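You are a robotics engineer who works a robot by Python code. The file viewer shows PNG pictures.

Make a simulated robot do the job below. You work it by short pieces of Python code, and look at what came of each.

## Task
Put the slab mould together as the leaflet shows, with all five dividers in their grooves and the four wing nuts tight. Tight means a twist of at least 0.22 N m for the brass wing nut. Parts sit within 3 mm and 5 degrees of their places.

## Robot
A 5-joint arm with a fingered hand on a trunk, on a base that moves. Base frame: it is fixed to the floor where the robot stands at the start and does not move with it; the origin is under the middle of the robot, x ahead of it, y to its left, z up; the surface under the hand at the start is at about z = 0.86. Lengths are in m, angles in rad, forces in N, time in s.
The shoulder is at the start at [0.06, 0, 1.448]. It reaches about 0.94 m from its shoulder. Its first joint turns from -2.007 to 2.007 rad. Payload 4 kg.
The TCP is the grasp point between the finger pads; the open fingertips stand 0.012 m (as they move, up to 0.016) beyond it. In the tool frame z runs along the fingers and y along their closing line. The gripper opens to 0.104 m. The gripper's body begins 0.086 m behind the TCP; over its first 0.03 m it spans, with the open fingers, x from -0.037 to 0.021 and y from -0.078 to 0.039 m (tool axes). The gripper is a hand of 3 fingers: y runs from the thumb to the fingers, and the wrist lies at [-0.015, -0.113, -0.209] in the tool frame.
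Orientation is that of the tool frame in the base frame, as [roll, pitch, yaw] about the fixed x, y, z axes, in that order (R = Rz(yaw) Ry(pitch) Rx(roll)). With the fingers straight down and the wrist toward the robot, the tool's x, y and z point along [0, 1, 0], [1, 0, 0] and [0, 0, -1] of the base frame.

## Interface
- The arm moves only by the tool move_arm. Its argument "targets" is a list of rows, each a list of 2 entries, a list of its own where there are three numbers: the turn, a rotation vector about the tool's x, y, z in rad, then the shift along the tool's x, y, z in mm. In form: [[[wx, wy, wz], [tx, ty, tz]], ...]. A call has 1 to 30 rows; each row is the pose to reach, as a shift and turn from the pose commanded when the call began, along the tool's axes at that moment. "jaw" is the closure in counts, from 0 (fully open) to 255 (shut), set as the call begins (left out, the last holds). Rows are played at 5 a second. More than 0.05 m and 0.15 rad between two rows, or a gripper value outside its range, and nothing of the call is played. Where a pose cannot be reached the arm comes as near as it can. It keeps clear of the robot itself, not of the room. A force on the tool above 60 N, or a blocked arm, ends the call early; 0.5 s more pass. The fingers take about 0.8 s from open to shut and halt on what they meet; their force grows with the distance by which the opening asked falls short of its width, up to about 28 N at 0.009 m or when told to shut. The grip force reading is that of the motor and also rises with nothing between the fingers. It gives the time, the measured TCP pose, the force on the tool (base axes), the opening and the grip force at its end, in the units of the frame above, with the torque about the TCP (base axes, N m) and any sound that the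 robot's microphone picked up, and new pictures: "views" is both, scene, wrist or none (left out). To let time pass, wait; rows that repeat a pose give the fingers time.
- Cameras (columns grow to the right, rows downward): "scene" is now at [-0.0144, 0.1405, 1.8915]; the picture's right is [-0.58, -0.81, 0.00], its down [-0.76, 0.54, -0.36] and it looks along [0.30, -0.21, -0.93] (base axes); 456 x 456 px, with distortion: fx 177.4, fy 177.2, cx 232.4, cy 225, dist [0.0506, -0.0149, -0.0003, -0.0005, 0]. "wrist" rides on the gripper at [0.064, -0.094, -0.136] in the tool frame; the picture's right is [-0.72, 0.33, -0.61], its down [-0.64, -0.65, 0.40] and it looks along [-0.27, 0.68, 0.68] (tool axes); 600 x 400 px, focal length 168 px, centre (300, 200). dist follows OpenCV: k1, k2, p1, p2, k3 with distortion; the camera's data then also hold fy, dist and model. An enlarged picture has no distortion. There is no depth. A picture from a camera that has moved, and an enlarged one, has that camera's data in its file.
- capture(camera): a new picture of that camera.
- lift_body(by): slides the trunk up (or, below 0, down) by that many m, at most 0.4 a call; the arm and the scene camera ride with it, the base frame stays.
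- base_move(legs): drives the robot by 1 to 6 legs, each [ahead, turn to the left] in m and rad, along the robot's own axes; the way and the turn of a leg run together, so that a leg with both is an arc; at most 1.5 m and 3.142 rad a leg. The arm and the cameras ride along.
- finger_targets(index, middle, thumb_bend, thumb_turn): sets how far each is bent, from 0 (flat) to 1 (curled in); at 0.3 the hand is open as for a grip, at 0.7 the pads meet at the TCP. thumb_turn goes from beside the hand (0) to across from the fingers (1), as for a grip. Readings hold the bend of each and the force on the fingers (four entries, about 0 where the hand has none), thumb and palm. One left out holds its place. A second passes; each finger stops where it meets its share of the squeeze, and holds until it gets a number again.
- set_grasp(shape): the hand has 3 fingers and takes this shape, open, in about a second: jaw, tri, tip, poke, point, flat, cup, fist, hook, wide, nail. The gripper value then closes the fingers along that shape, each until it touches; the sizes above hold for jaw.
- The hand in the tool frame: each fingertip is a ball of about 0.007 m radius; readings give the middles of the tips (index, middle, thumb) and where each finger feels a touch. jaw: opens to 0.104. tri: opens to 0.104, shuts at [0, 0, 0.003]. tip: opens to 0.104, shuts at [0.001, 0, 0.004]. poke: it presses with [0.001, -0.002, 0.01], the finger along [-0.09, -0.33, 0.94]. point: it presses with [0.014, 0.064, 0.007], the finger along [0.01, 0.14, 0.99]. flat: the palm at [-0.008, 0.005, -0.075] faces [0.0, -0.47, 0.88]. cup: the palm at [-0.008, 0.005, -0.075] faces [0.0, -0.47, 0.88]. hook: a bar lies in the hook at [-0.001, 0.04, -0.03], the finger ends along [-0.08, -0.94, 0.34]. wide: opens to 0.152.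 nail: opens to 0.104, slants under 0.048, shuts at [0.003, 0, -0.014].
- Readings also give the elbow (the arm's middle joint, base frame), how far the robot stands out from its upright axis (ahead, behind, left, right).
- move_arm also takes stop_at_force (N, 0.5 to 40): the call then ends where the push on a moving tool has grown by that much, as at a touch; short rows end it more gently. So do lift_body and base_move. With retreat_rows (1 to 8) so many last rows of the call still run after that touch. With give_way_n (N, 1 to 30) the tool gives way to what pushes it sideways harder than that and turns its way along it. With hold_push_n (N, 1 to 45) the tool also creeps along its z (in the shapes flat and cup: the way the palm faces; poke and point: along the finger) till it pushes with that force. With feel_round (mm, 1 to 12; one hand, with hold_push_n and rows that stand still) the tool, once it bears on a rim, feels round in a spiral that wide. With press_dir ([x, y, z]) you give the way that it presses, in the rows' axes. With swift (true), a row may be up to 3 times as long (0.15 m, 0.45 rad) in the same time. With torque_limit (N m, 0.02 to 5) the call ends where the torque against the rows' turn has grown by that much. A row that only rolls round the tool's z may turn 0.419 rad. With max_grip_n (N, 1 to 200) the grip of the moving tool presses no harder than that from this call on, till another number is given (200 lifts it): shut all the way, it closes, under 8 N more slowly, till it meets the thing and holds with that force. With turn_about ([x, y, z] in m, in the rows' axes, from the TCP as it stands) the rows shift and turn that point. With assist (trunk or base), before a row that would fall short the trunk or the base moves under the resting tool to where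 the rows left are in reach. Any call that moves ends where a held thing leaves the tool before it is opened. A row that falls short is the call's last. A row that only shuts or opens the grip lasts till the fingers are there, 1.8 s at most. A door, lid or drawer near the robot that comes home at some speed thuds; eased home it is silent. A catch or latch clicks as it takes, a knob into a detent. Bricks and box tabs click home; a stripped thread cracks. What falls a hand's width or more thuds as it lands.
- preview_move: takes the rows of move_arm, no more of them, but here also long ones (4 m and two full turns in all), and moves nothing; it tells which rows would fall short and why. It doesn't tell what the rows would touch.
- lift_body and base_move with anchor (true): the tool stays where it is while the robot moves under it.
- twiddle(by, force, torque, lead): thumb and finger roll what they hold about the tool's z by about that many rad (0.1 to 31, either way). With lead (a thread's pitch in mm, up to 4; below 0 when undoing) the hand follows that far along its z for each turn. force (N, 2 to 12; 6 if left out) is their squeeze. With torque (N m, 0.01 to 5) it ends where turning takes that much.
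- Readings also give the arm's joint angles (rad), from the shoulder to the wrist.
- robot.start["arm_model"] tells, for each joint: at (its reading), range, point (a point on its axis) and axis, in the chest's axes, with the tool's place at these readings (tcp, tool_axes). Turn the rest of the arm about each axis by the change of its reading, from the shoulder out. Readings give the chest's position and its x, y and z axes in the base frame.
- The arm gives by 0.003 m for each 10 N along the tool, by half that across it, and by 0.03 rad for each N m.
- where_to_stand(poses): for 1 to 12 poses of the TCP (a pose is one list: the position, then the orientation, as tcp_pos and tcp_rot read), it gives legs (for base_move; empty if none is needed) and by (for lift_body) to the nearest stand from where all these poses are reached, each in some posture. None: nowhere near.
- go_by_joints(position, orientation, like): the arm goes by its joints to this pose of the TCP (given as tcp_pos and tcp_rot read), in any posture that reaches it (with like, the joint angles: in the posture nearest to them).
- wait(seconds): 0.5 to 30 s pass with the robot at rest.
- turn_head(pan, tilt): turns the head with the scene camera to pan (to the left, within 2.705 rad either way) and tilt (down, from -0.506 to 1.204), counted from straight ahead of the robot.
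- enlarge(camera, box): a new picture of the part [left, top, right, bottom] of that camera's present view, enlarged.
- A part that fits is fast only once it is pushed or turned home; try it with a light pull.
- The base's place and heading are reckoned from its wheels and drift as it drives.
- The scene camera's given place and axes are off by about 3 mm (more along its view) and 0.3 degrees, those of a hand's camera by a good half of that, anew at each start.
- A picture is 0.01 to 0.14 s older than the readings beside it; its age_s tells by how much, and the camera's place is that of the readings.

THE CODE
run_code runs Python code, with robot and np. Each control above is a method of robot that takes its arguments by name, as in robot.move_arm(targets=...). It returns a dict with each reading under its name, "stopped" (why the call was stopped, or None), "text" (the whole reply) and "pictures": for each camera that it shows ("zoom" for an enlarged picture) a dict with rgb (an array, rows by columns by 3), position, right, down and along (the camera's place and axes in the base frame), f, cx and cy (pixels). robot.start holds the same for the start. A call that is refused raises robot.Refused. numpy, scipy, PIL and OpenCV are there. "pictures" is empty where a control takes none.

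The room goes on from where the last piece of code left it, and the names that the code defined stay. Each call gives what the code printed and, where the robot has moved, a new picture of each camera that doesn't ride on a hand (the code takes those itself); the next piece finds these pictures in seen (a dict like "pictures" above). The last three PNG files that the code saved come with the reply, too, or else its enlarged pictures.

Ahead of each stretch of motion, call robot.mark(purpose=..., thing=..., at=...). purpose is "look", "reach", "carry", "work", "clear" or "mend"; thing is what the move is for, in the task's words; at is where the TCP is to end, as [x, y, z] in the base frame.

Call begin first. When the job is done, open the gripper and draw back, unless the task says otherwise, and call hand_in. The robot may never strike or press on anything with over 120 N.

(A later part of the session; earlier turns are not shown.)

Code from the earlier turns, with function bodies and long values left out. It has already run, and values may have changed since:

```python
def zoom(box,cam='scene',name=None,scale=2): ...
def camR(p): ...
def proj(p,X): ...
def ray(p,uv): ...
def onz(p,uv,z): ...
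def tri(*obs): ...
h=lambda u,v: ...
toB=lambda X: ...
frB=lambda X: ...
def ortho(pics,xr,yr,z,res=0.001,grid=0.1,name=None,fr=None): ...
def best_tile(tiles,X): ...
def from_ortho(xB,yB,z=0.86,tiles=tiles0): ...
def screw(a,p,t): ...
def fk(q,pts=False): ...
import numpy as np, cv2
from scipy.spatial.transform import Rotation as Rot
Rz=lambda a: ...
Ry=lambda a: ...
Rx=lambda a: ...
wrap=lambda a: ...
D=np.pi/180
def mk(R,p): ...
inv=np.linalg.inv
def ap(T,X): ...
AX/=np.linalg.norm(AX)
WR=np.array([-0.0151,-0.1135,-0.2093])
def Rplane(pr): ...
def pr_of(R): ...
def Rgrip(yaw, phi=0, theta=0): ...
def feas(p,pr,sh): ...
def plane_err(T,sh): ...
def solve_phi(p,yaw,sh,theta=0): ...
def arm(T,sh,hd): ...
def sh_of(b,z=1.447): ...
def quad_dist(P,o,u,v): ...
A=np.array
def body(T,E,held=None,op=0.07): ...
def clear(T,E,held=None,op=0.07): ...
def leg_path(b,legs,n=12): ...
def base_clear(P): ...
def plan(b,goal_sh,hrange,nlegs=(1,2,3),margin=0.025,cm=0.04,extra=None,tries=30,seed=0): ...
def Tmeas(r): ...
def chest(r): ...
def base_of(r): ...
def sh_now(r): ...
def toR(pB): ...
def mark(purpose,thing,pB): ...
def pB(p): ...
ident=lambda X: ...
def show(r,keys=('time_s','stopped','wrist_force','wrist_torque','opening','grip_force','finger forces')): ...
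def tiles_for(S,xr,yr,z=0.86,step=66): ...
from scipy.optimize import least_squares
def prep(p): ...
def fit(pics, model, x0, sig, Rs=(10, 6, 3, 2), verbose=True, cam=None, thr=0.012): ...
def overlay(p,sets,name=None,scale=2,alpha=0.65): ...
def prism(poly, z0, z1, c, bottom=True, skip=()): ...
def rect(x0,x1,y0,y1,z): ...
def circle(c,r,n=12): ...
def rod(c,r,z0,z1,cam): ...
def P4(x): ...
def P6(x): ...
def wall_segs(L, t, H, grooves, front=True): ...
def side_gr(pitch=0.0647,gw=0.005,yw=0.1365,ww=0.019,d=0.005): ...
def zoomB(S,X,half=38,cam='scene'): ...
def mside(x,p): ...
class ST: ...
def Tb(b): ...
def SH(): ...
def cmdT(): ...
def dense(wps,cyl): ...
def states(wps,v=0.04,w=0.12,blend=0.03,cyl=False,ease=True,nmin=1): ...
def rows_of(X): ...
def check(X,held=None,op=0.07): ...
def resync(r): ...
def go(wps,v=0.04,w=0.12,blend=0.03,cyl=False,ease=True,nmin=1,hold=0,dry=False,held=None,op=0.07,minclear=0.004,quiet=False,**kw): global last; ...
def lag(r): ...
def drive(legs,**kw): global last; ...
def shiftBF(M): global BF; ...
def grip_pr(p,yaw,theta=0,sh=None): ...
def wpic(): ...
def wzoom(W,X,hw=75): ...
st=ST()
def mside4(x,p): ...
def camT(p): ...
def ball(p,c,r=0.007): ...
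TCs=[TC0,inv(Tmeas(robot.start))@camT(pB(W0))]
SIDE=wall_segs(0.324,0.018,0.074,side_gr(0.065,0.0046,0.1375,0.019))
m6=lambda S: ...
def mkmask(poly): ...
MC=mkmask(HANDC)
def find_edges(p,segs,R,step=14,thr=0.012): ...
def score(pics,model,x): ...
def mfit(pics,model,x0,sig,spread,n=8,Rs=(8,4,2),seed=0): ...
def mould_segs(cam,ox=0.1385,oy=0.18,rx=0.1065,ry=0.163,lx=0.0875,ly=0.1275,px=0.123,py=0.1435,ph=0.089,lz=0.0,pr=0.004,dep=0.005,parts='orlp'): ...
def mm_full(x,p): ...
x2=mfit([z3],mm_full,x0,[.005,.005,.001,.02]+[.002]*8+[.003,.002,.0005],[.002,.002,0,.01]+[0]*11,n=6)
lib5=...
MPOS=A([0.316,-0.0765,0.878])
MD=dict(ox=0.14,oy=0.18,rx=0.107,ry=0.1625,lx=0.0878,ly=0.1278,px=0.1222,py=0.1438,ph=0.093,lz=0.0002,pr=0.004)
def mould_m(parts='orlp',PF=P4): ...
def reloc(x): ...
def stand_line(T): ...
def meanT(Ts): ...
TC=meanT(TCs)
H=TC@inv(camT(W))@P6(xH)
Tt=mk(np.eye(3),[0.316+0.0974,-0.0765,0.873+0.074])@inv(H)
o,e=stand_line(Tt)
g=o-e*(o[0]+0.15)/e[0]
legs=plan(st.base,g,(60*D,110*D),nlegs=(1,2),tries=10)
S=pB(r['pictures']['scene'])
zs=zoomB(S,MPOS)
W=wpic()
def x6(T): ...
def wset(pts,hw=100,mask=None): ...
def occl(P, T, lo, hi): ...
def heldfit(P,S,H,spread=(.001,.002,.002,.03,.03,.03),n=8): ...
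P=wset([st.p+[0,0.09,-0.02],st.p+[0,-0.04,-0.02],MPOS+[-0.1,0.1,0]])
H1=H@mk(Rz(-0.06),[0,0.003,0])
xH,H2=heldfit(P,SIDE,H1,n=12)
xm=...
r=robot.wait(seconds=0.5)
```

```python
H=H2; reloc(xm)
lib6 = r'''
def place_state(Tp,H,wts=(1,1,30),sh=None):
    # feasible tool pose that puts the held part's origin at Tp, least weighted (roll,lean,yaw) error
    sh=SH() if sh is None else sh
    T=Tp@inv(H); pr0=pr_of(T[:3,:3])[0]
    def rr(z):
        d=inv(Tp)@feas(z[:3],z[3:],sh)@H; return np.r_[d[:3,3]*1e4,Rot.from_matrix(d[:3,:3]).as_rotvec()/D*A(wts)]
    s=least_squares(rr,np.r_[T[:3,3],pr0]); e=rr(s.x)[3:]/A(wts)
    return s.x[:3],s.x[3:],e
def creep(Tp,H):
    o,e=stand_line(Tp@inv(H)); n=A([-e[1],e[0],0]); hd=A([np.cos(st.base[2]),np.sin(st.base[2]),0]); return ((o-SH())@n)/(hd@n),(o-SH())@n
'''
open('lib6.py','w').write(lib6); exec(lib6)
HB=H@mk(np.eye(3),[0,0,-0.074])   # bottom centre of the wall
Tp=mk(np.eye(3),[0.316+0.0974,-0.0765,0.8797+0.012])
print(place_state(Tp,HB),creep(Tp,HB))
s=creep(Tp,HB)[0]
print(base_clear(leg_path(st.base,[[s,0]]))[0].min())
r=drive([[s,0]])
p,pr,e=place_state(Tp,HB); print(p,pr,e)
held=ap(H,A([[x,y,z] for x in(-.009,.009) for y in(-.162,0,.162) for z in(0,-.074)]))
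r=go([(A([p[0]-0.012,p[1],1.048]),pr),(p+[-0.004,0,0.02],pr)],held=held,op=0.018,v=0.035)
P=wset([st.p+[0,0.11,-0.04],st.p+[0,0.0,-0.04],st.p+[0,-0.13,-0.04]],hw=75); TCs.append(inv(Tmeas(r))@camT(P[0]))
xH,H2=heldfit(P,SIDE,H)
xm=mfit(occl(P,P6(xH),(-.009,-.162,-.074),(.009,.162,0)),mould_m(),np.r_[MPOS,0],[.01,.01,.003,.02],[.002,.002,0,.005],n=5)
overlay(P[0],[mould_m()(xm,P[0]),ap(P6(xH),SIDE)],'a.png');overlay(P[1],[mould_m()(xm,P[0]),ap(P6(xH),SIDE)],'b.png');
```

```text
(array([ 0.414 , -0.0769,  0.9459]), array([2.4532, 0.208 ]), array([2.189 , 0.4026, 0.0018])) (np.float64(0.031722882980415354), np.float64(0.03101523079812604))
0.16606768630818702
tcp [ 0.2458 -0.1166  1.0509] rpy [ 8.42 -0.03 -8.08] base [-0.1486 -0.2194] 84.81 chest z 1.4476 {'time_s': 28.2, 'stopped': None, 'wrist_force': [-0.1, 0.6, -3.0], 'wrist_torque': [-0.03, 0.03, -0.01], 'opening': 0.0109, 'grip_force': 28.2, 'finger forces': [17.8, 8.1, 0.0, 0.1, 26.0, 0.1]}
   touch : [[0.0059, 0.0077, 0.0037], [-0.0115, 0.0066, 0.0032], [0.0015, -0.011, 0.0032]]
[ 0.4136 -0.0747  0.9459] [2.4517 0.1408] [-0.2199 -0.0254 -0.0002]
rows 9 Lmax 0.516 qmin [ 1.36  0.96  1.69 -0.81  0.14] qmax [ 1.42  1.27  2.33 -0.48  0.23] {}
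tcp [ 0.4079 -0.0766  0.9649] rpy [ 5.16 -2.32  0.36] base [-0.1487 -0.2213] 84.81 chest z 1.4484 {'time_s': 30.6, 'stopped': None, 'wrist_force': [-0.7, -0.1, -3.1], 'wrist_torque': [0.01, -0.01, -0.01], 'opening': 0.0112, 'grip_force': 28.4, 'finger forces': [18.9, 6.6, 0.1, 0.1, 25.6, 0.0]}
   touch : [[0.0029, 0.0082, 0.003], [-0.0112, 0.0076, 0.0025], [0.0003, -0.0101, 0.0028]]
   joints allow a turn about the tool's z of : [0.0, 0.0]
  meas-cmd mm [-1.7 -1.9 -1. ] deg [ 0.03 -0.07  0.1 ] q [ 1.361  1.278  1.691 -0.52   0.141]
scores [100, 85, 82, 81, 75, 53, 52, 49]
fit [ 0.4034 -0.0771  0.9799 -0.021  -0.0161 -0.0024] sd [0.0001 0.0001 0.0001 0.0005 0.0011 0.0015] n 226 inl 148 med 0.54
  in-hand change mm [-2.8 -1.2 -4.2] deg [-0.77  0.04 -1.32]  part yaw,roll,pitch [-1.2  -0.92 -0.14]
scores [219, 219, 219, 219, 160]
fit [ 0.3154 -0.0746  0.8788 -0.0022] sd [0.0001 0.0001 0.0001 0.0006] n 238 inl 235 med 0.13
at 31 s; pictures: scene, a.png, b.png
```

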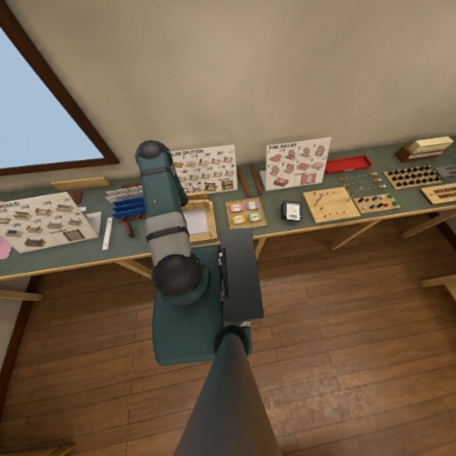

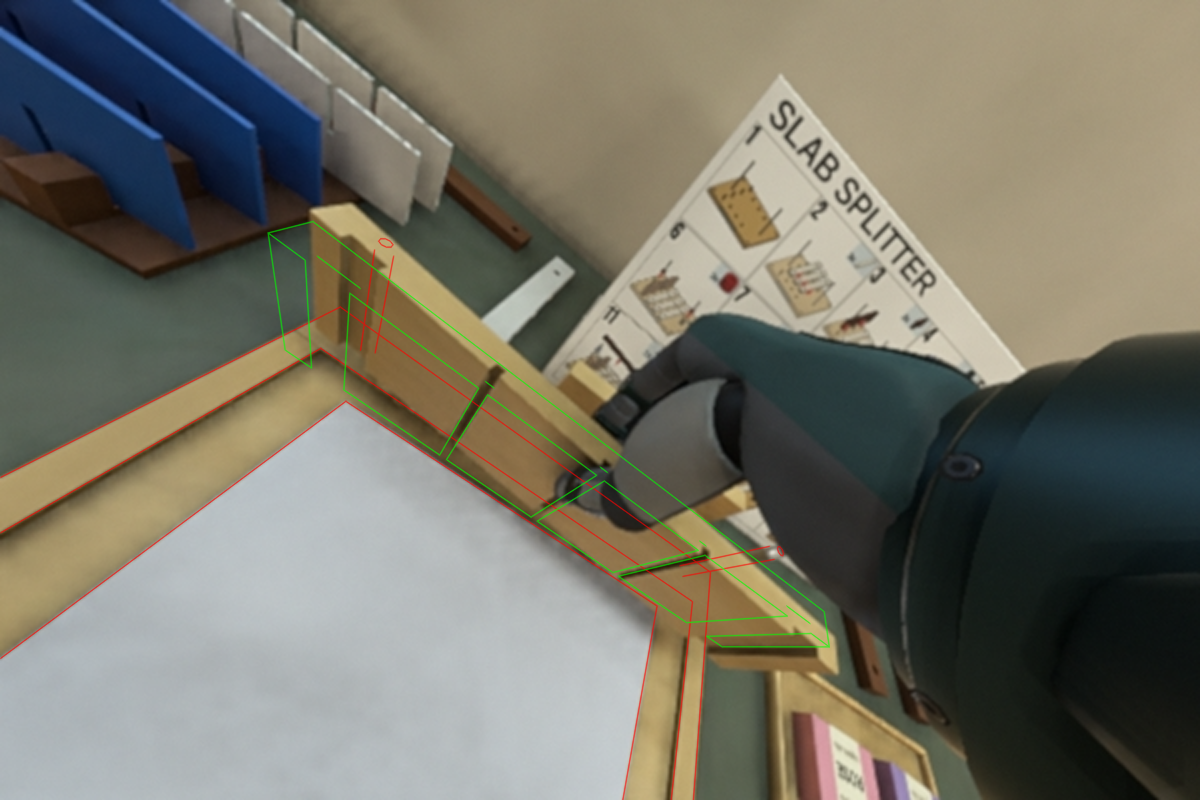

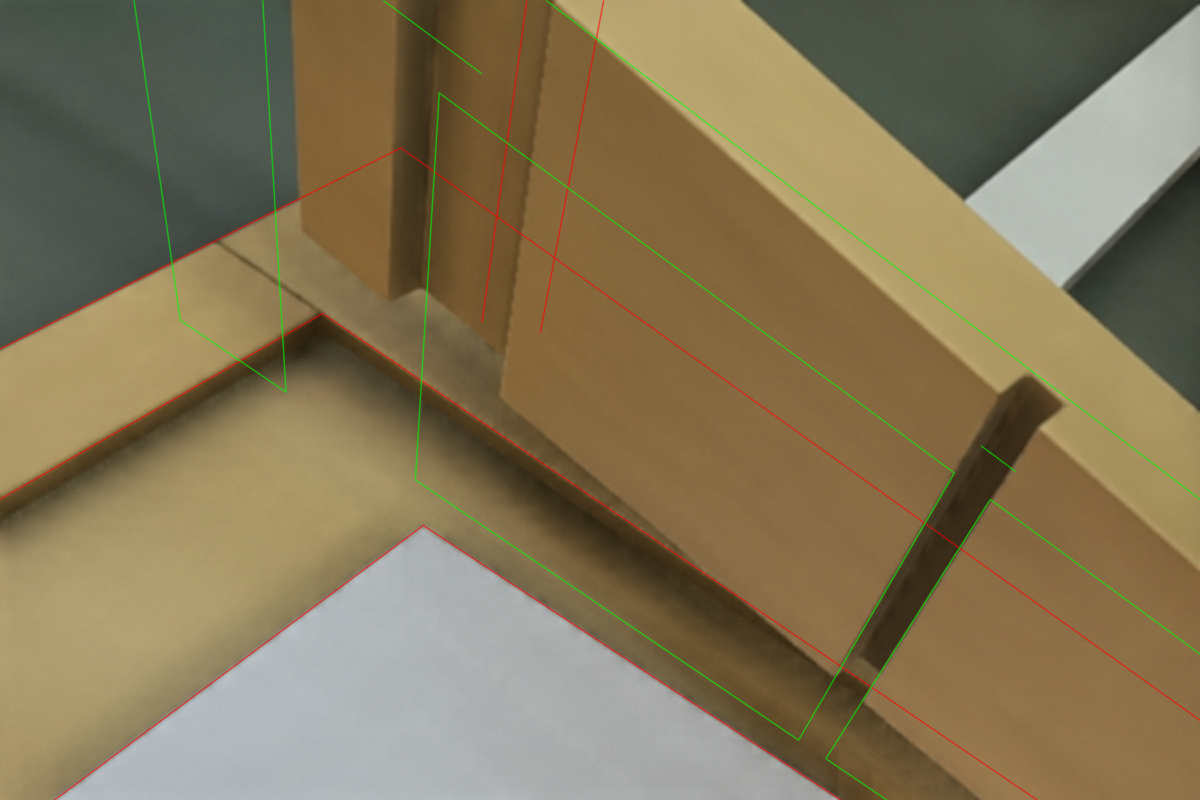

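```python
xH,H2=heldfit(P,SIDE,H@mk(Rz(-0.12),[0,0,0]),n=12)
P2=wset([st.p+[0,0.11,-0.04],st.p+[0,0.0,-0.04],st.p+[0,-0.13,-0.04]],hw=75)
xH2,H3=heldfit(P2,SIDE,H2,n=6)
overlay(P2[0],[mould_m()(xm,P[0]),ap(P6(xH2),SIDE)],'a.png'); overlay(P2[2],[ap(P6(xH2),SIDE)],'b.png')
print(r['text'])
```

```text
scores [344, 344, 344, 344, 344, 247, 183, 134, 107, 104, 84, 71]
fit [ 0.4056 -0.0767  0.984  -0.1164 -0.011  -0.0032] sd [0.0001 0.0001 0.0001 0.0004 0.0006 0.0007] n 467 inl 411 med 0.26
  in-hand change mm [-0.5 -0.9 -0.1] deg [-0.49  0.    0.08]  part yaw,roll,pitch [-6.67 -0.63 -0.18]
scores [344, 344, 295, 188, 132, 85]
fit [ 0.4056 -0.0767  0.984  -0.1164 -0.011  -0.0031] sd [0.0001 0.0001 0.0001 0.0004 0.0006 0.0007] n 466 inl 411 med 0.27
  in-hand change mm [ 0.  0. -0.] deg [-0.  0. -0.]  part yaw,roll,pitch [-6.67 -0.63 -0.18]
time_s: 30.6
tcp_pos: [0.252, -0.3279, 0.9649]
tcp_rot: [3.101, -0.09, 0.861]
wrist_force: [-0.7, -0.1, -3.1]
wrist_torque: [0.01, -0.01, -0.01]
opening: 0.0112
grip_force: 28.4
shape: jaw
bend: [0.66, 0.68, 0.64, 1.0]
finger forces: [18.9, 6.6, 0.1, 0.1, 25.6, 0.0]
fingertips: [[0.0031, 0.0128, 0.0042], [-0.0124, 0.0102, 0.0028], [0.0009, -0.0151, 0.0027]]
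touch: [[0.0029, 0.0082, 0.003], [-0.0112, 0.0076, 0.0025], [0.0003, -0.0101, 0.0028]]
joint angles: [1.361, 1.278, 0.0, 1.691, 0.0, -0.52, 0.141]
elbow: [0.0606, -0.2188, 1.5087]
joints allow a turn about the tool's z of: [0.0, 0.0]
trunk travel left (down, up): [-0.961, 0.029]
robot x, y, heading: [-0.2629, -0.0668, 0.764]
stands out: [0.286, 0.286, 0.326, 0.594]
chest position: [-0.262, -0.0698, 1.4484]
chest axes: [[0.7245, 0.6892, -0.0001], [-0.6892, 0.7245, 0.0002], [0.0002, -0.0001, 1.0]]
head pan, tilt: [-1.649, 1.1]
at 31 s; pictures: a.png, b.png
```

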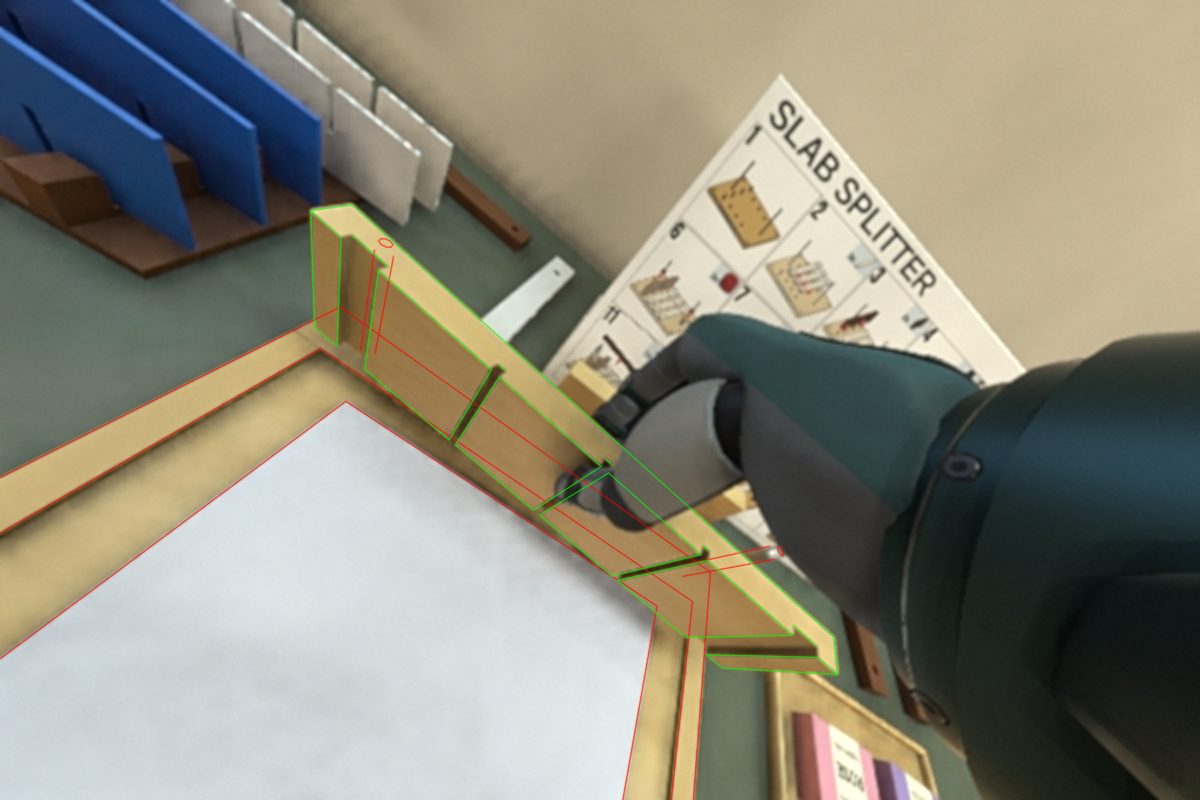

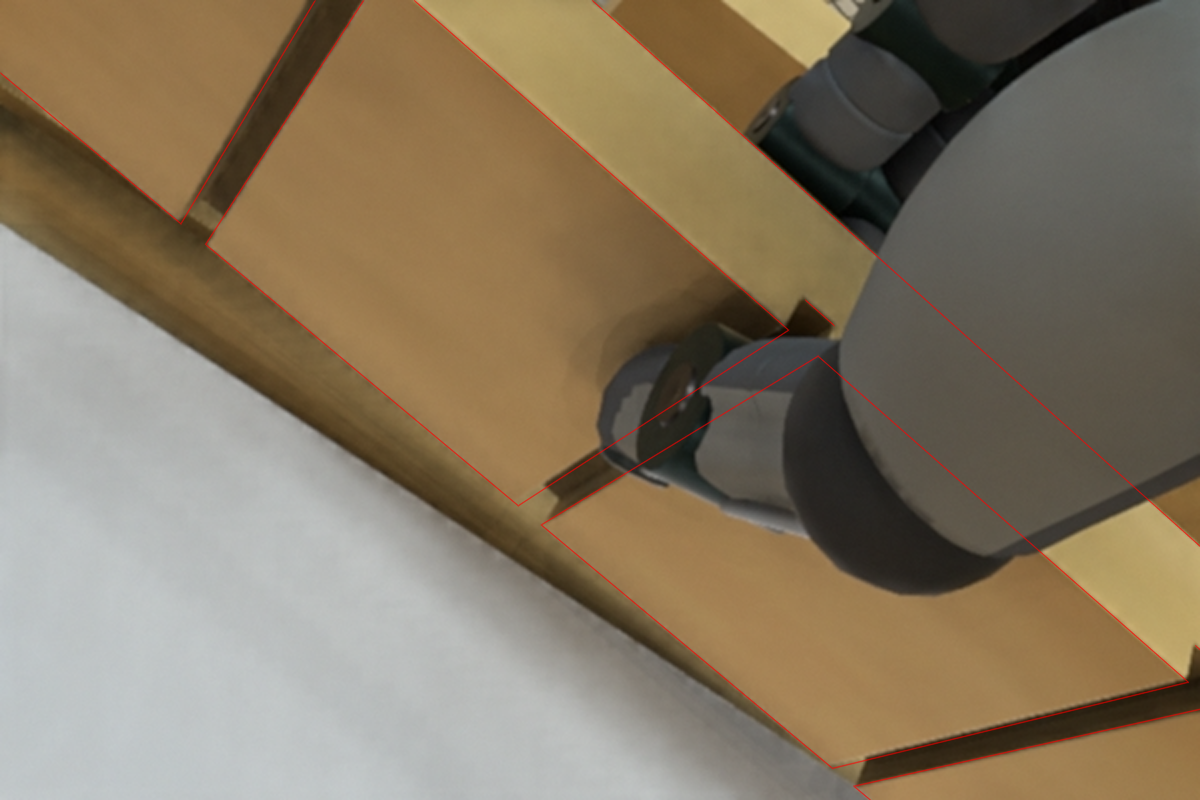

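```python
H=H3
r=go([(st.p,None)],nmin=3,quiet=True,max_grip_n=13); show(r); print(r['fingertips'],r['bend'])
P=wset([st.p+[0,0.11,-0.04],st.p+[0,0.0,-0.04],st.p+[0,-0.13,-0.04]],hw=75)
xH,H2=heldfit(P,SIDE,H@mk(Rz(0.06),[0,0,0]),spread=(.001,.001,.001,.06,.02,.02),n=14)
overlay(P[0],[mould_m()(xm,P[0]),ap(P6(xH),SIDE)],'a.png');
```

```text
tcp [ 0.4081 -0.0767  0.9651] rpy [ 5.16 -2.43  0.35] base [-0.1486 -0.2213] 84.81 chest z 1.4483 {'time_s': 31.6, 'stopped': None, 'wrist_force': [-0.4, -0.2, -1.9], 'wrist_torque': [0.0, 0.03, 0.01], 'opening': 0.0112, 'grip_force': 13.6, 'finger forces': [8.3, 4.5, 0.1, 0.0, 12.7, 0.0]}
   mean force : [0.24, 0.03, -3.03]
   touch : [[0.0046, 0.0073, 0.0041], [-0.0109, 0.0082, 0.004], [-0.001, -0.0104, 0.0024]]
   joints allow a turn about the tool's z of : [0.0, 0.0]
[[0.0039, 0.0119, 0.0045], [-0.0098, 0.013, 0.0042], [-0.001, -0.0147, 0.0022]] [0.66, 0.65, 0.64, 1.0]
scores [173, 150, 92, 72, 69, 63, 63, 60, 58, 58, 54, 53, 51, 50]
fit [ 0.4064 -0.0767  0.9837  0.0424  0.0149  0.0067] sd [0.0001 0.0001 0.0001 0.0006 0.0011 0.0008] n 384 inl 285 med 0.46
  in-hand change mm [ 0.6  0.1 -0.4] deg [1.48 0.55 5.67]  part yaw,roll,pitch [2.43 0.85 0.38]
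at 32 s; pictures: scene, a.png
```

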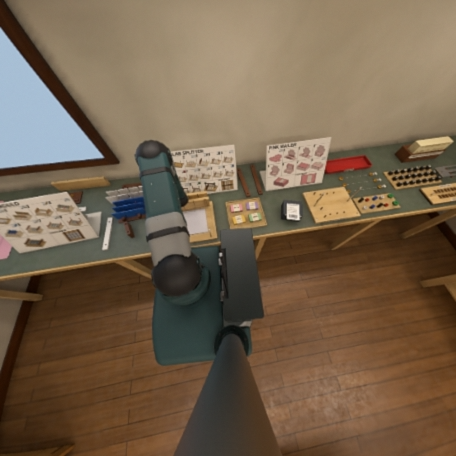

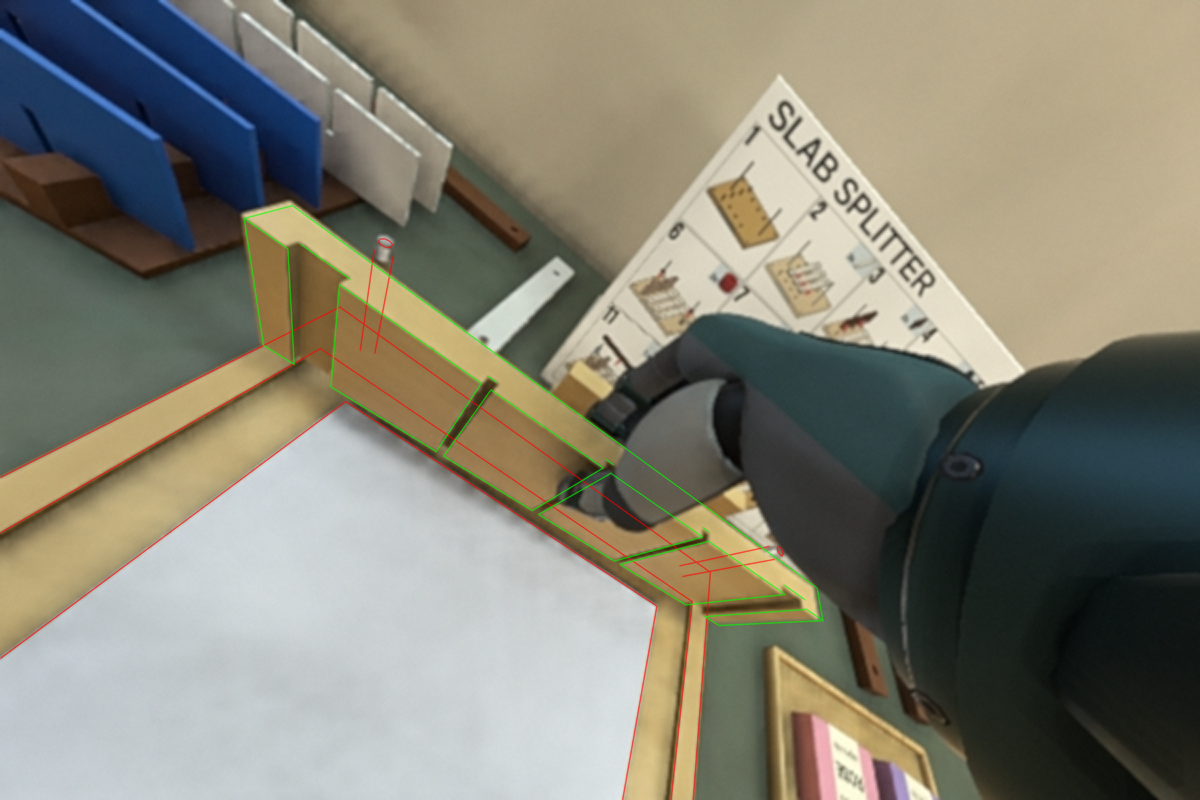

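```python
H=H2
for i in range(3):
    P=wset([]); xH,H=heldfit(P,SIDE,H,spread=(.0005,.0005,.0005,.03,.01,.01),n=8)
    r=robot.wait(seconds=0.5); last=r; print(r['time_s'],r['fingertips'],r['finger forces'])
P=wset([st.p+[0,0.11,-0.04],st.p+[0,0.0,-0.04],st.p+[0,-0.13,-0.04]],hw=75); xH,H=heldfit(P,SIDE,H,spread=(.0005,.0005,.0005,.03,.01,.01),n=8)
overlay(P[1],[mould_m()(xm,P[0]),ap(P6(xH),SIDE)],'a.png');overlay(P[3],[mould_m()(xm,P[0]),ap(P6(xH),SIDE)],'b.png');
```

```text
scores [71, 71, 71, 71, 71, 71, 71, 71]
fit [ 0.4061 -0.0777  0.9833  0.0516  0.036  -0.0007] sd [0.0003 0.0005 0.0005 0.0025 0.004  0.0059] n 85 inl 84 med 0.18
  in-hand change mm [-0.3 -1.  -0.4] deg [ 1.21 -0.41  0.54]  part yaw,roll,pitch [ 2.96  2.06 -0.04]
32.1 [[0.0075, 0.0124, 0.004], [-0.0098, 0.013, 0.0042], [-0.001, -0.0164, 0.0035]] [7.9, 4.7, 0.0, 0.0, 12.5, 0.0]
scores [70, 70, 70, 70, 70, 70, 70, 70]
fit [ 0.4064 -0.0773  0.9832  0.063   0.042   0.0053] sd [0.0003 0.0005 0.0005 0.0026 0.0041 0.0059] n 85 inl 80 med 0.18
  in-hand change mm [ 0.3  0.4 -0.1] deg [0.35 0.37 0.63]  part yaw,roll,pitch [3.61 2.41 0.31]
32.6 [[0.0075, 0.0124, 0.004], [-0.0098, 0.013, 0.0042], [-0.0001, -0.0162, 0.0034]] [7.9, 4.1, 0.0, 0.0, 11.9, 0.0]
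scores [70, 70, 70, 70, 70, 70, 33, 32]
fit [ 0.4055 -0.077   0.9834  0.0446  0.0397 -0.0115] sd [0.0003 0.0005 0.0005 0.0026 0.0041 0.0059] n 84 inl 82 med 0.22
  in-hand change mm [-0.8  0.3  0.1] deg [-0.13 -1.01 -1.01]  part yaw,roll,pitch [ 2.56  2.28 -0.66]
33.1 [[0.0072, 0.0113, 0.0042], [-0.0098, 0.013, 0.0042], [-0.0011, -0.0159, 0.0032]] [7.9, 4.1, 0.0, 0.1, 12.0, 0.1]
scores [383, 383, 383, 383, 212, 189, 110, 102]
fit [ 0.4056 -0.0769  0.9833  0.0423  0.0324 -0.0107] sd [0.     0.     0.0001 0.0003 0.0005 0.0006] n 477 inl 455 med 0.20
  in-hand change mm [ 0.2  0.2 -0.1] deg [-0.42  0.04 -0.13]  part yaw,roll,pitch [ 2.42  1.86 -0.61]
at 33 s; pictures: scene, a.png, b.png
```

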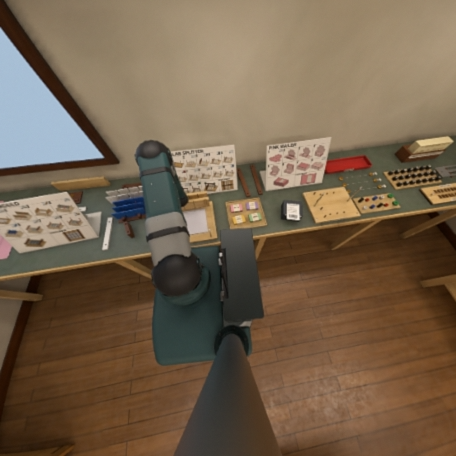

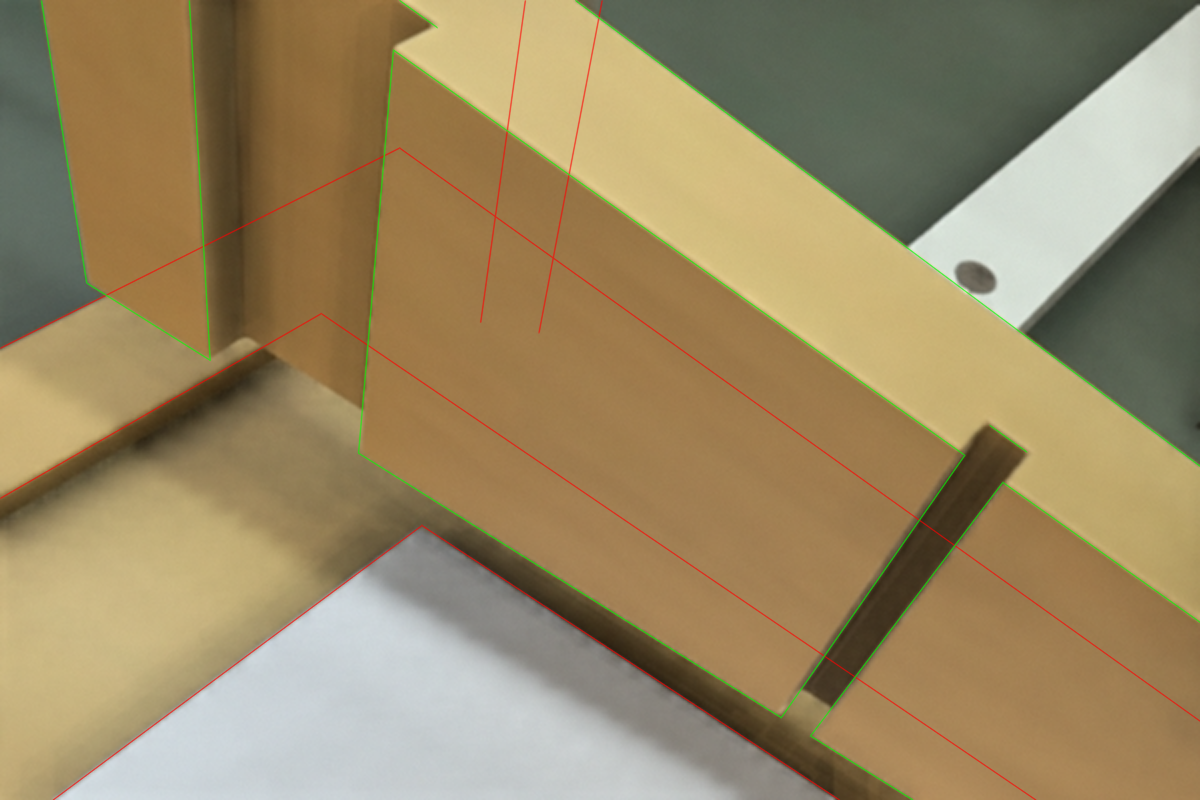

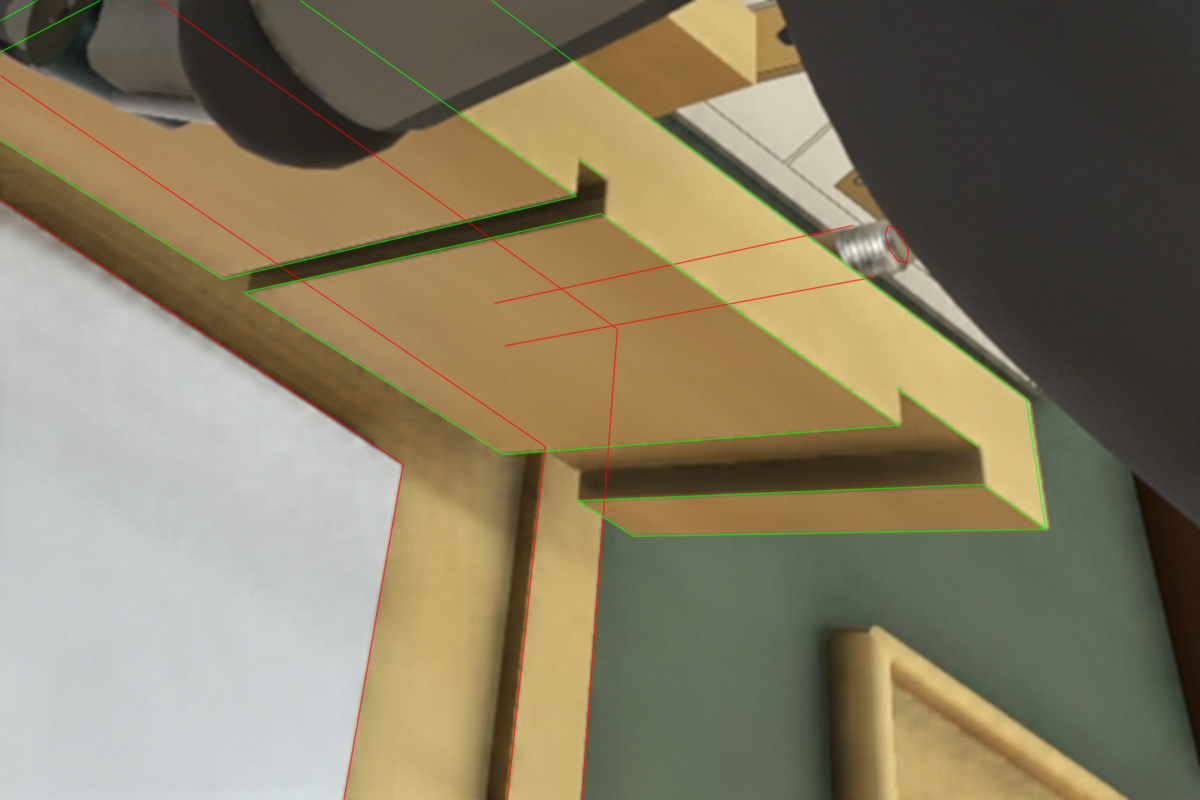

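```python
lib7 = r'''
def move_for(xH,dpos,dpr=(0,0),ref=(0,0,0)):
    # new arm state that shifts the part's point ref by dpos while pitch/roll joints change by dpr; also predicted part pose
    Hc=inv(cmdT())@P6(xH); pr=st.pr+A(dpr); want=ap(P6(xH),ref)+A(dpos); p=st.p+A(dpos)
    for i in range(6): p=p+want-ap(feas(p,pr,SH())@Hc,ref)
    return p,pr,feas(p,pr,SH())@Hc
def aim(xH,ref,pos,ypr,w=(10,1,1)):
    # arm state that puts the part's point ref at pos with yaw, roll, pitch (deg) as near as weights allow
    Hc=inv(cmdT())@P6(xH)
    def rr(z):
        T=feas(z[:3],z[3:],SH())@Hc; return np.r_[(ap(T,ref)-pos)*1e4,wrap(x6(T)[3:]-A(ypr)*D)/D*A(w)]
    z=least_squares(rr,np.r_[st.p,st.pr]).x; T=feas(z[:3],z[3:],SH())@Hc
    print('aim',z[:3].round(4),z[3:].round(3),'part ypr',(x6(T)[3:]/D).round(2)); return z[:3],z[3:]
def rel(xH,xm,pts):
    T=inv(P4(xm))@P6(xH); print('  rel mould mm',[(ap(T,q)*1000).round(1).tolist() for q in pts],'ypr',(x6(T)[3:]/D).round(2)); return T
'''
open('lib7.py','w').write(lib7); exec(lib7)
BOX=((-.009,-.162,-.074),(.009,.162,0)); ENDS=[(0,0.162,-0.074),(0,0,-0.074),(0,-0.162,-0.074)]
xm=fit(occl(P,P6(xH),*BOX),mould_m(),xm,[.01,.01,.003,.02],(4,2,2)); rel(xH,xm,ENDS)
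p,pr=aim(xH,ENDS[2],ap(P4(xm),[0.0974-0.004,-0.1625+0.005,0.002]),(1.0+xm[3]/D,3,0),(10,1,5))
r=go([(p,pr)],v=0.012,stop_at_force=6,held=held,op=0.018)
def look_side(S,sp=(.0005,.0005,.0005,.03,.01,.01)):
    global P,xH,H,xm
    P=wset([st.p+[0,0.12,-0.045],st.p+[0,0.0,-0.04],st.p+[0,-0.13,-0.045]],hw=60)
    xH,H=heldfit(P,S,H,spread=sp,n=8)
    xm=fit(occl(P,P6(xH),*BOX),mould_m(),xm,[.01,.01,.003,.02],(10,6,3,2)); rel(xH,xm,ENDS)
    for i,nm in((1,'a'),(3,'b')): overlay(P[i],[mould_m()(xm,P[0]),ap(P6(xH),S)],nm+'.png',alpha=0.45)
look_side(SIDE)
```

```text
fit [ 0.3154 -0.0745  0.8786 -0.0027] sd [0.0001 0.0001 0.0001 0.0005] n 251 inl 249 med 0.10
  rel mould mm [[83.6, 162.0, 35.9], [90.9, 0.3, 30.7], [98.3, -161.5, 25.5]] ypr [ 2.58  1.86 -0.61]
aim [ 0.4099 -0.0721  0.9461] [2.46  0.179] part ypr [0.85 3.2  0.  ]
rows 4 Lmax 0.529 qmin [ 1.36  1.29  1.64 -0.51  0.15] qmax [ 1.36  1.33  1.68 -0.51  0.18] {}
tcp [ 0.4101 -0.0737  0.9453] rpy [ 6.3  -1.57 -1.26] base [-0.1486 -0.2214] 84.81 chest z 1.4483 {'time_s': 34.4, 'stopped': None, 'wrist_force': [0.6, 0.6, -2.6], 'wrist_torque': [0.02, -0.01, -0.01], 'opening': 0.012, 'grip_force': 13.1, 'finger forces': [8.6, 3.9, 0.0, 0.1, 12.3, 0.1]}
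   touch : [[0.007, 0.007, 0.0036], [-0.0109, 0.0082, 0.004], [0.0003, -0.0109, 0.0022]]
   joints allow a turn about the tool's z of : [0.0, 0.0]
  meas-cmd mm [ 0.1 -1.5 -0.8] deg [-0.14  0.01  0.09] q [ 1.36   1.333  1.637 -0.511  0.176]
scores [368, 368, 368, 368, 188, 149, 96, 91]
fit [ 0.4074 -0.0762  0.9625  0.0071  0.0565  0.003 ] sd [0.     0.     0.0001 0.0002 0.0004 0.0006] n 486 inl 450 med 0.25
  in-hand change mm [0.1 0.2 0. ] deg [ 0.06  0.1  -0.64]  part yaw,roll,pitch [0.41 3.24 0.17]
fit [ 0.3163 -0.0753  0.8778 -0.0002] sd [0.0003 0.0001 0.0001 0.0016] n 149 inl 148 med 0.15
  rel mould mm [[89.7, 165.0, 20.0], [90.8, 3.3, 10.9], [92.0, -158.4, 1.7]] ypr [0.42 3.24 0.17]
at 34 s; pictures: scene, a.png, b.png
```

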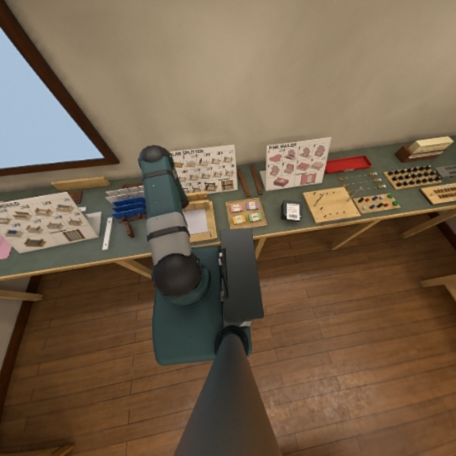

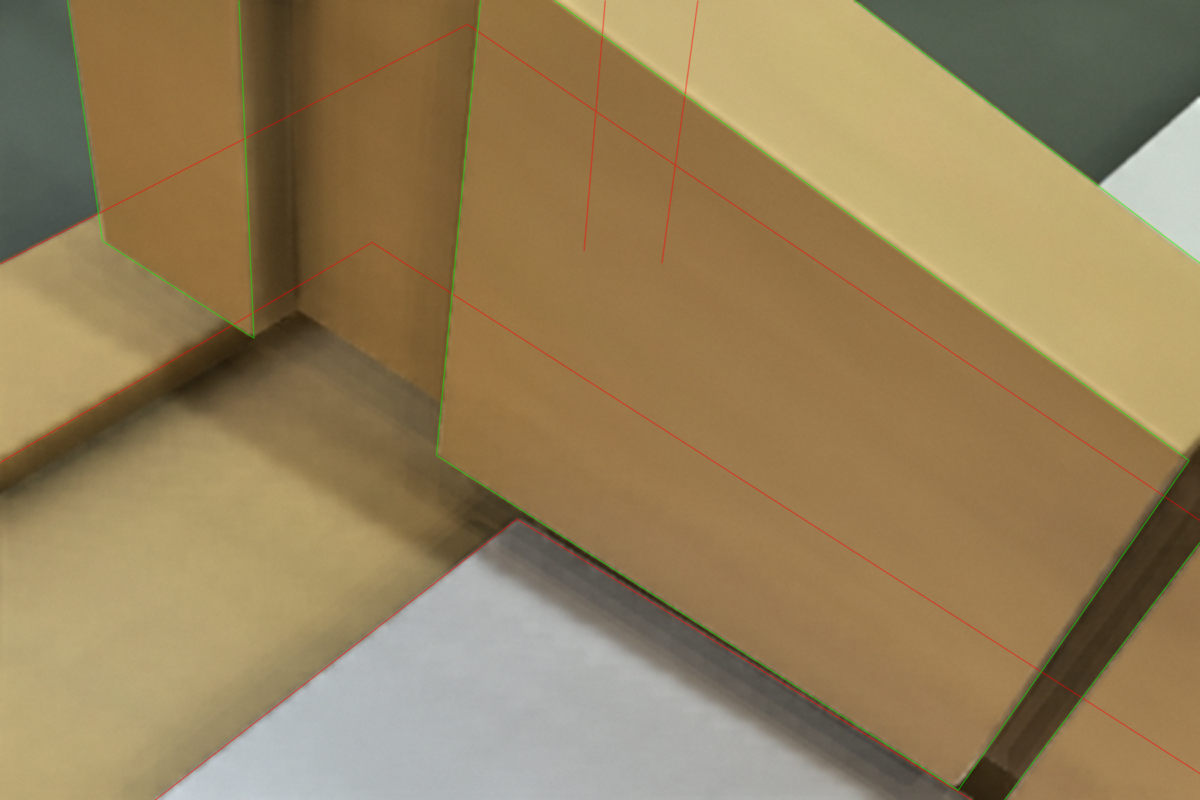

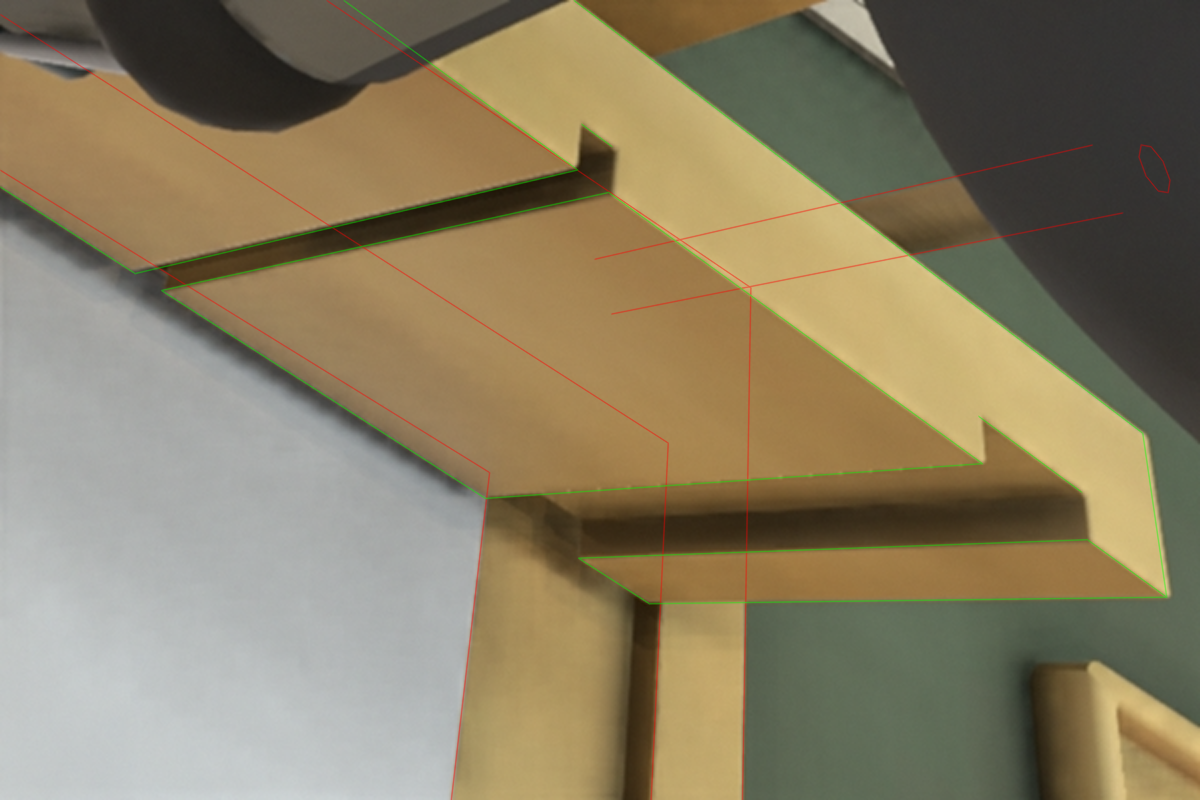

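```python
p0=st.p.copy()
def keepyaw(p):
    # pitch/roll that keep the tool's lean and heading while the TCP goes to p
    R0=cmdT()[:3,:3]
    def rr(z):
        v=Rot.from_matrix(feas(p,z,SH())[:3,:3]@R0.T).as_rotvec(); return v*[1,3,10]
    return least_squares(rr,st.pr).x
wp=[p0+A(d)/1000 for d in [(0,0,-4),(7.3,-0.5,-4.5),(7.3,-1.5,-10),(6.8,-1.5,-17.5)]]
r=go([(w,None) for w in wp],v=0.0025,blend=0,ease=False,stop_at_force=6,held=held,op=0.018)
look_side(SIDE,(.0005,.0005,.0005,.02,.03,.01))
```

```text
rows 10 Lmax 0.544 qmin [ 1.36  1.34  1.57 -0.51  0.18] qmax [ 1.37  1.39  1.63 -0.49  0.18] {}
tcp [ 0.4172 -0.0765  0.9362] rpy [ 6.36 -1.63 -1.56] base [-0.149  -0.2213] 84.82 chest z 1.4483 {'time_s': 36.9, 'stopped': "stopped in row 10: the force on the tool changed by as much as was asked; the commanded pose now lies on the row's line, as far along as the tool got", 'wrist_force': [0.6, 0.2, -0.9], 'wrist_torque': [0.01, 0.0, 0.03], 'opening': 0.0114, 'grip_force': 12.5, 'finger forces': [8.4, 3.4, 0.0, 0.0, 11.7, 0.1]}
   touch : [[0.0062, 0.0087, 0.0045], [-0.0099, 0.0069, 0.0036], [0.0012, -0.0104, 0.0025]]
   joints allow a turn about the tool's z of : [0.0, 0.0]
   stopped in row 10 : the force on the tool changed by as much as was asked; the commanded pose now lies on the row's line, as far along as the tool got
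  meas-cmd mm [0. 0. 0.] deg [ 0.   -0.    0.21] q [ 1.365  1.368  1.585 -0.492  0.18 ]
scores [163, 152, 149, 125, 118, 116, 110, 98]
fit [ 0.414  -0.0802  0.9539 -0.0164  0.0574  0.0241] sd [0.0001 0.0001 0.0001 0.0006 0.0009 0.001 ] n 320 inl 211 med 0.53
  in-hand change mm [-0.5 -1.2  1.3] deg [ 0.11  1.09 -0.94]  part yaw,roll,pitch [-0.94  3.29  1.38]
fit [ 0.3156 -0.0763  0.8783 -0.0015] sd [0.0001 0.0001 0.0001 0.0006] n 146 inl 144 med 0.13
  rel mould mm [[99.3, 162.3, 11.0], [96.7, 0.6, 1.7], [94.0, -161.2, -7.6]] ypr [-0.85  3.29  1.38]
at 37 s; pictures: scene, a.png, b.png
```

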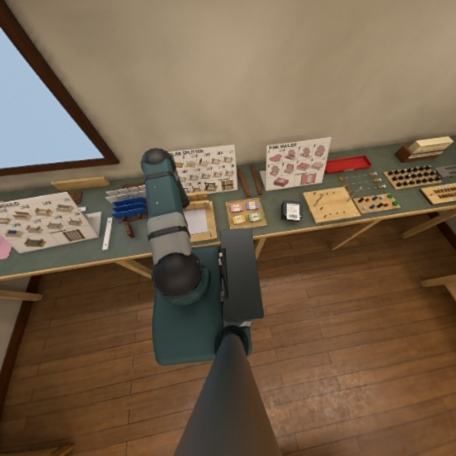

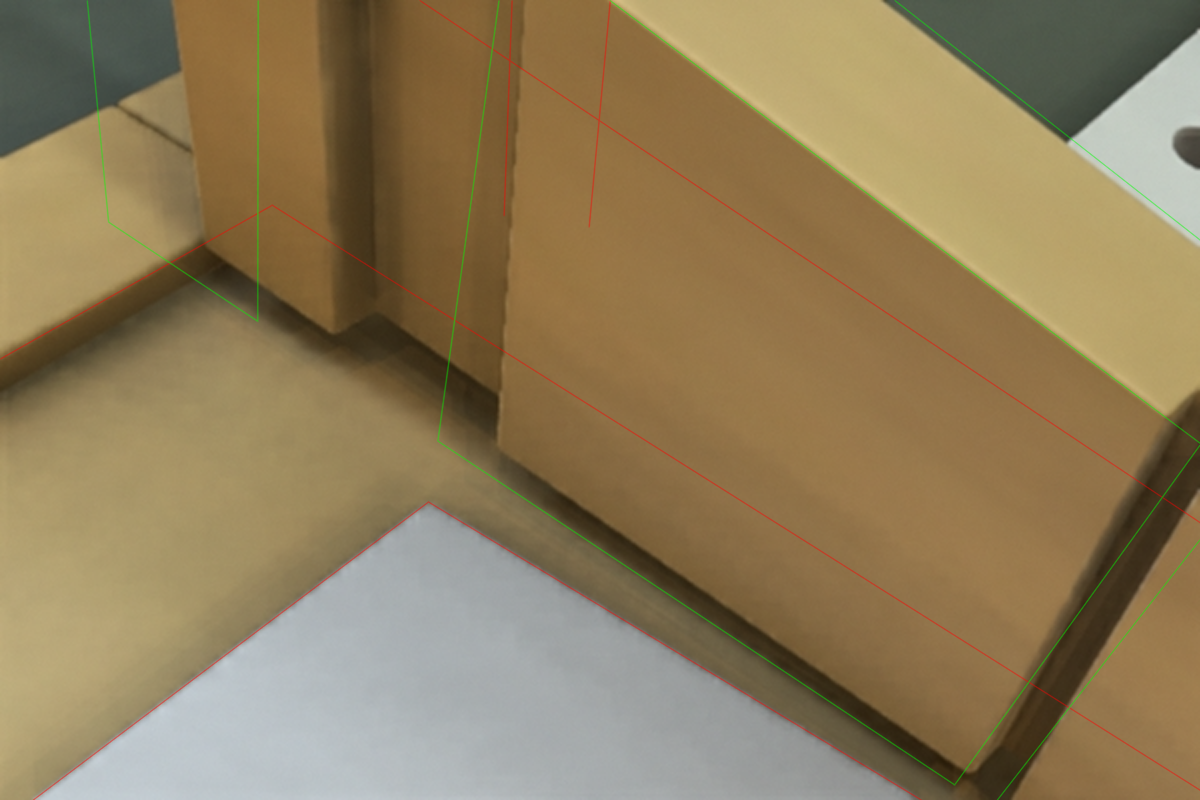

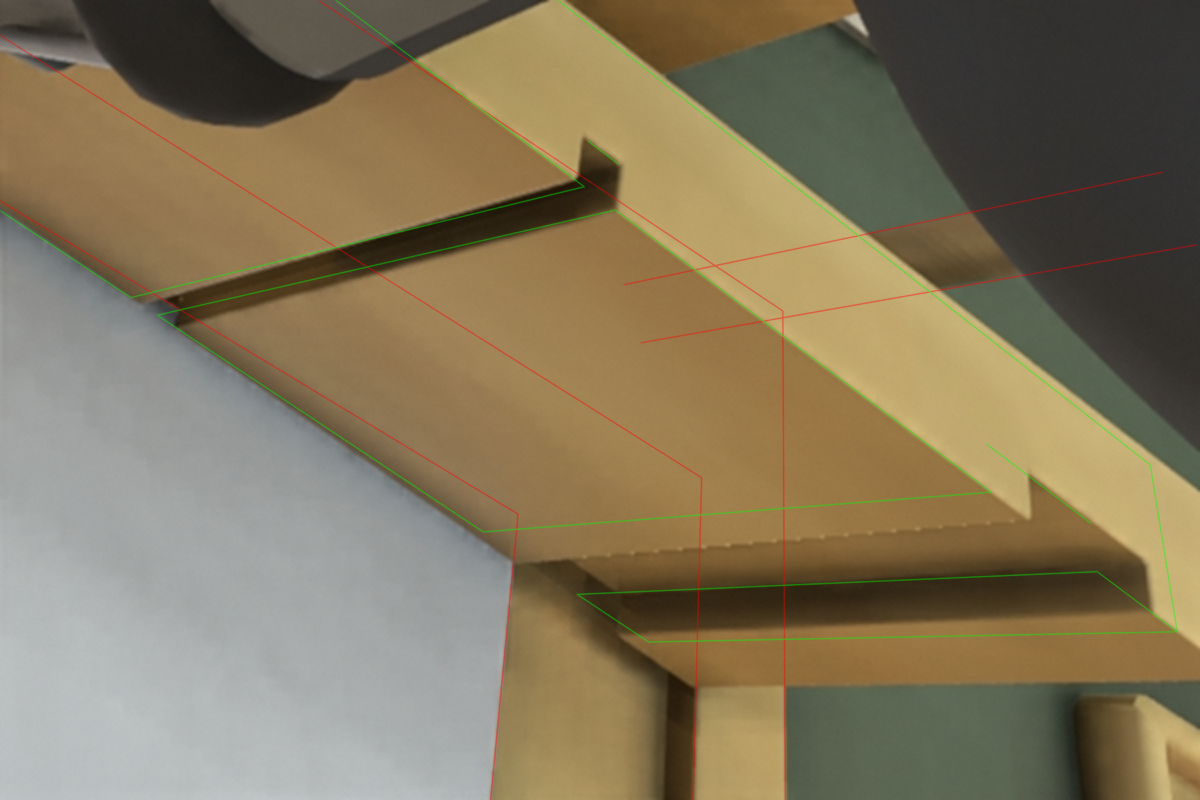

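```python
Tw=camT(P[0])@inv(TC)
xH,H=heldfit(P,SIDE,inv(Tw)@P4(xm)@mk(np.eye(3),[0.097,0,0.074]),spread=(.001,.001,.001,.02,.01,.02),n=12); rel(xH,xm,ENDS)
for i,nm in((1,'a'),(3,'b')): overlay(P[i],[mould_m()(xm,P[0]),ap(P6(xH),SIDE)],nm+'.png',alpha=0.45)
overlay(P[0],[],'c.png');
```

```text
scores [244, 123, 118, 111, 105, 102, 96, 95, 93, 91, 88, 81]
fit [ 0.4138 -0.0754  0.9546 -0.0543  0.0091  0.0116] sd [0.0001 0.0001 0.0001 0.0005 0.0007 0.0007] n 351 inl 294 med 0.24
  in-hand change mm [1.2 1.  2.3] deg [ 0.54  0.65 -3.03]  part yaw,roll,pitch [-3.11  0.52  0.66]
  rel mould mm [[106.0, 163.5, 3.8], [97.4, 1.8, 2.3], [88.8, -160.0, 0.8]] ypr [-3.02  0.52  0.66]
at 37 s; pictures: a.png, b.png, c.png
```

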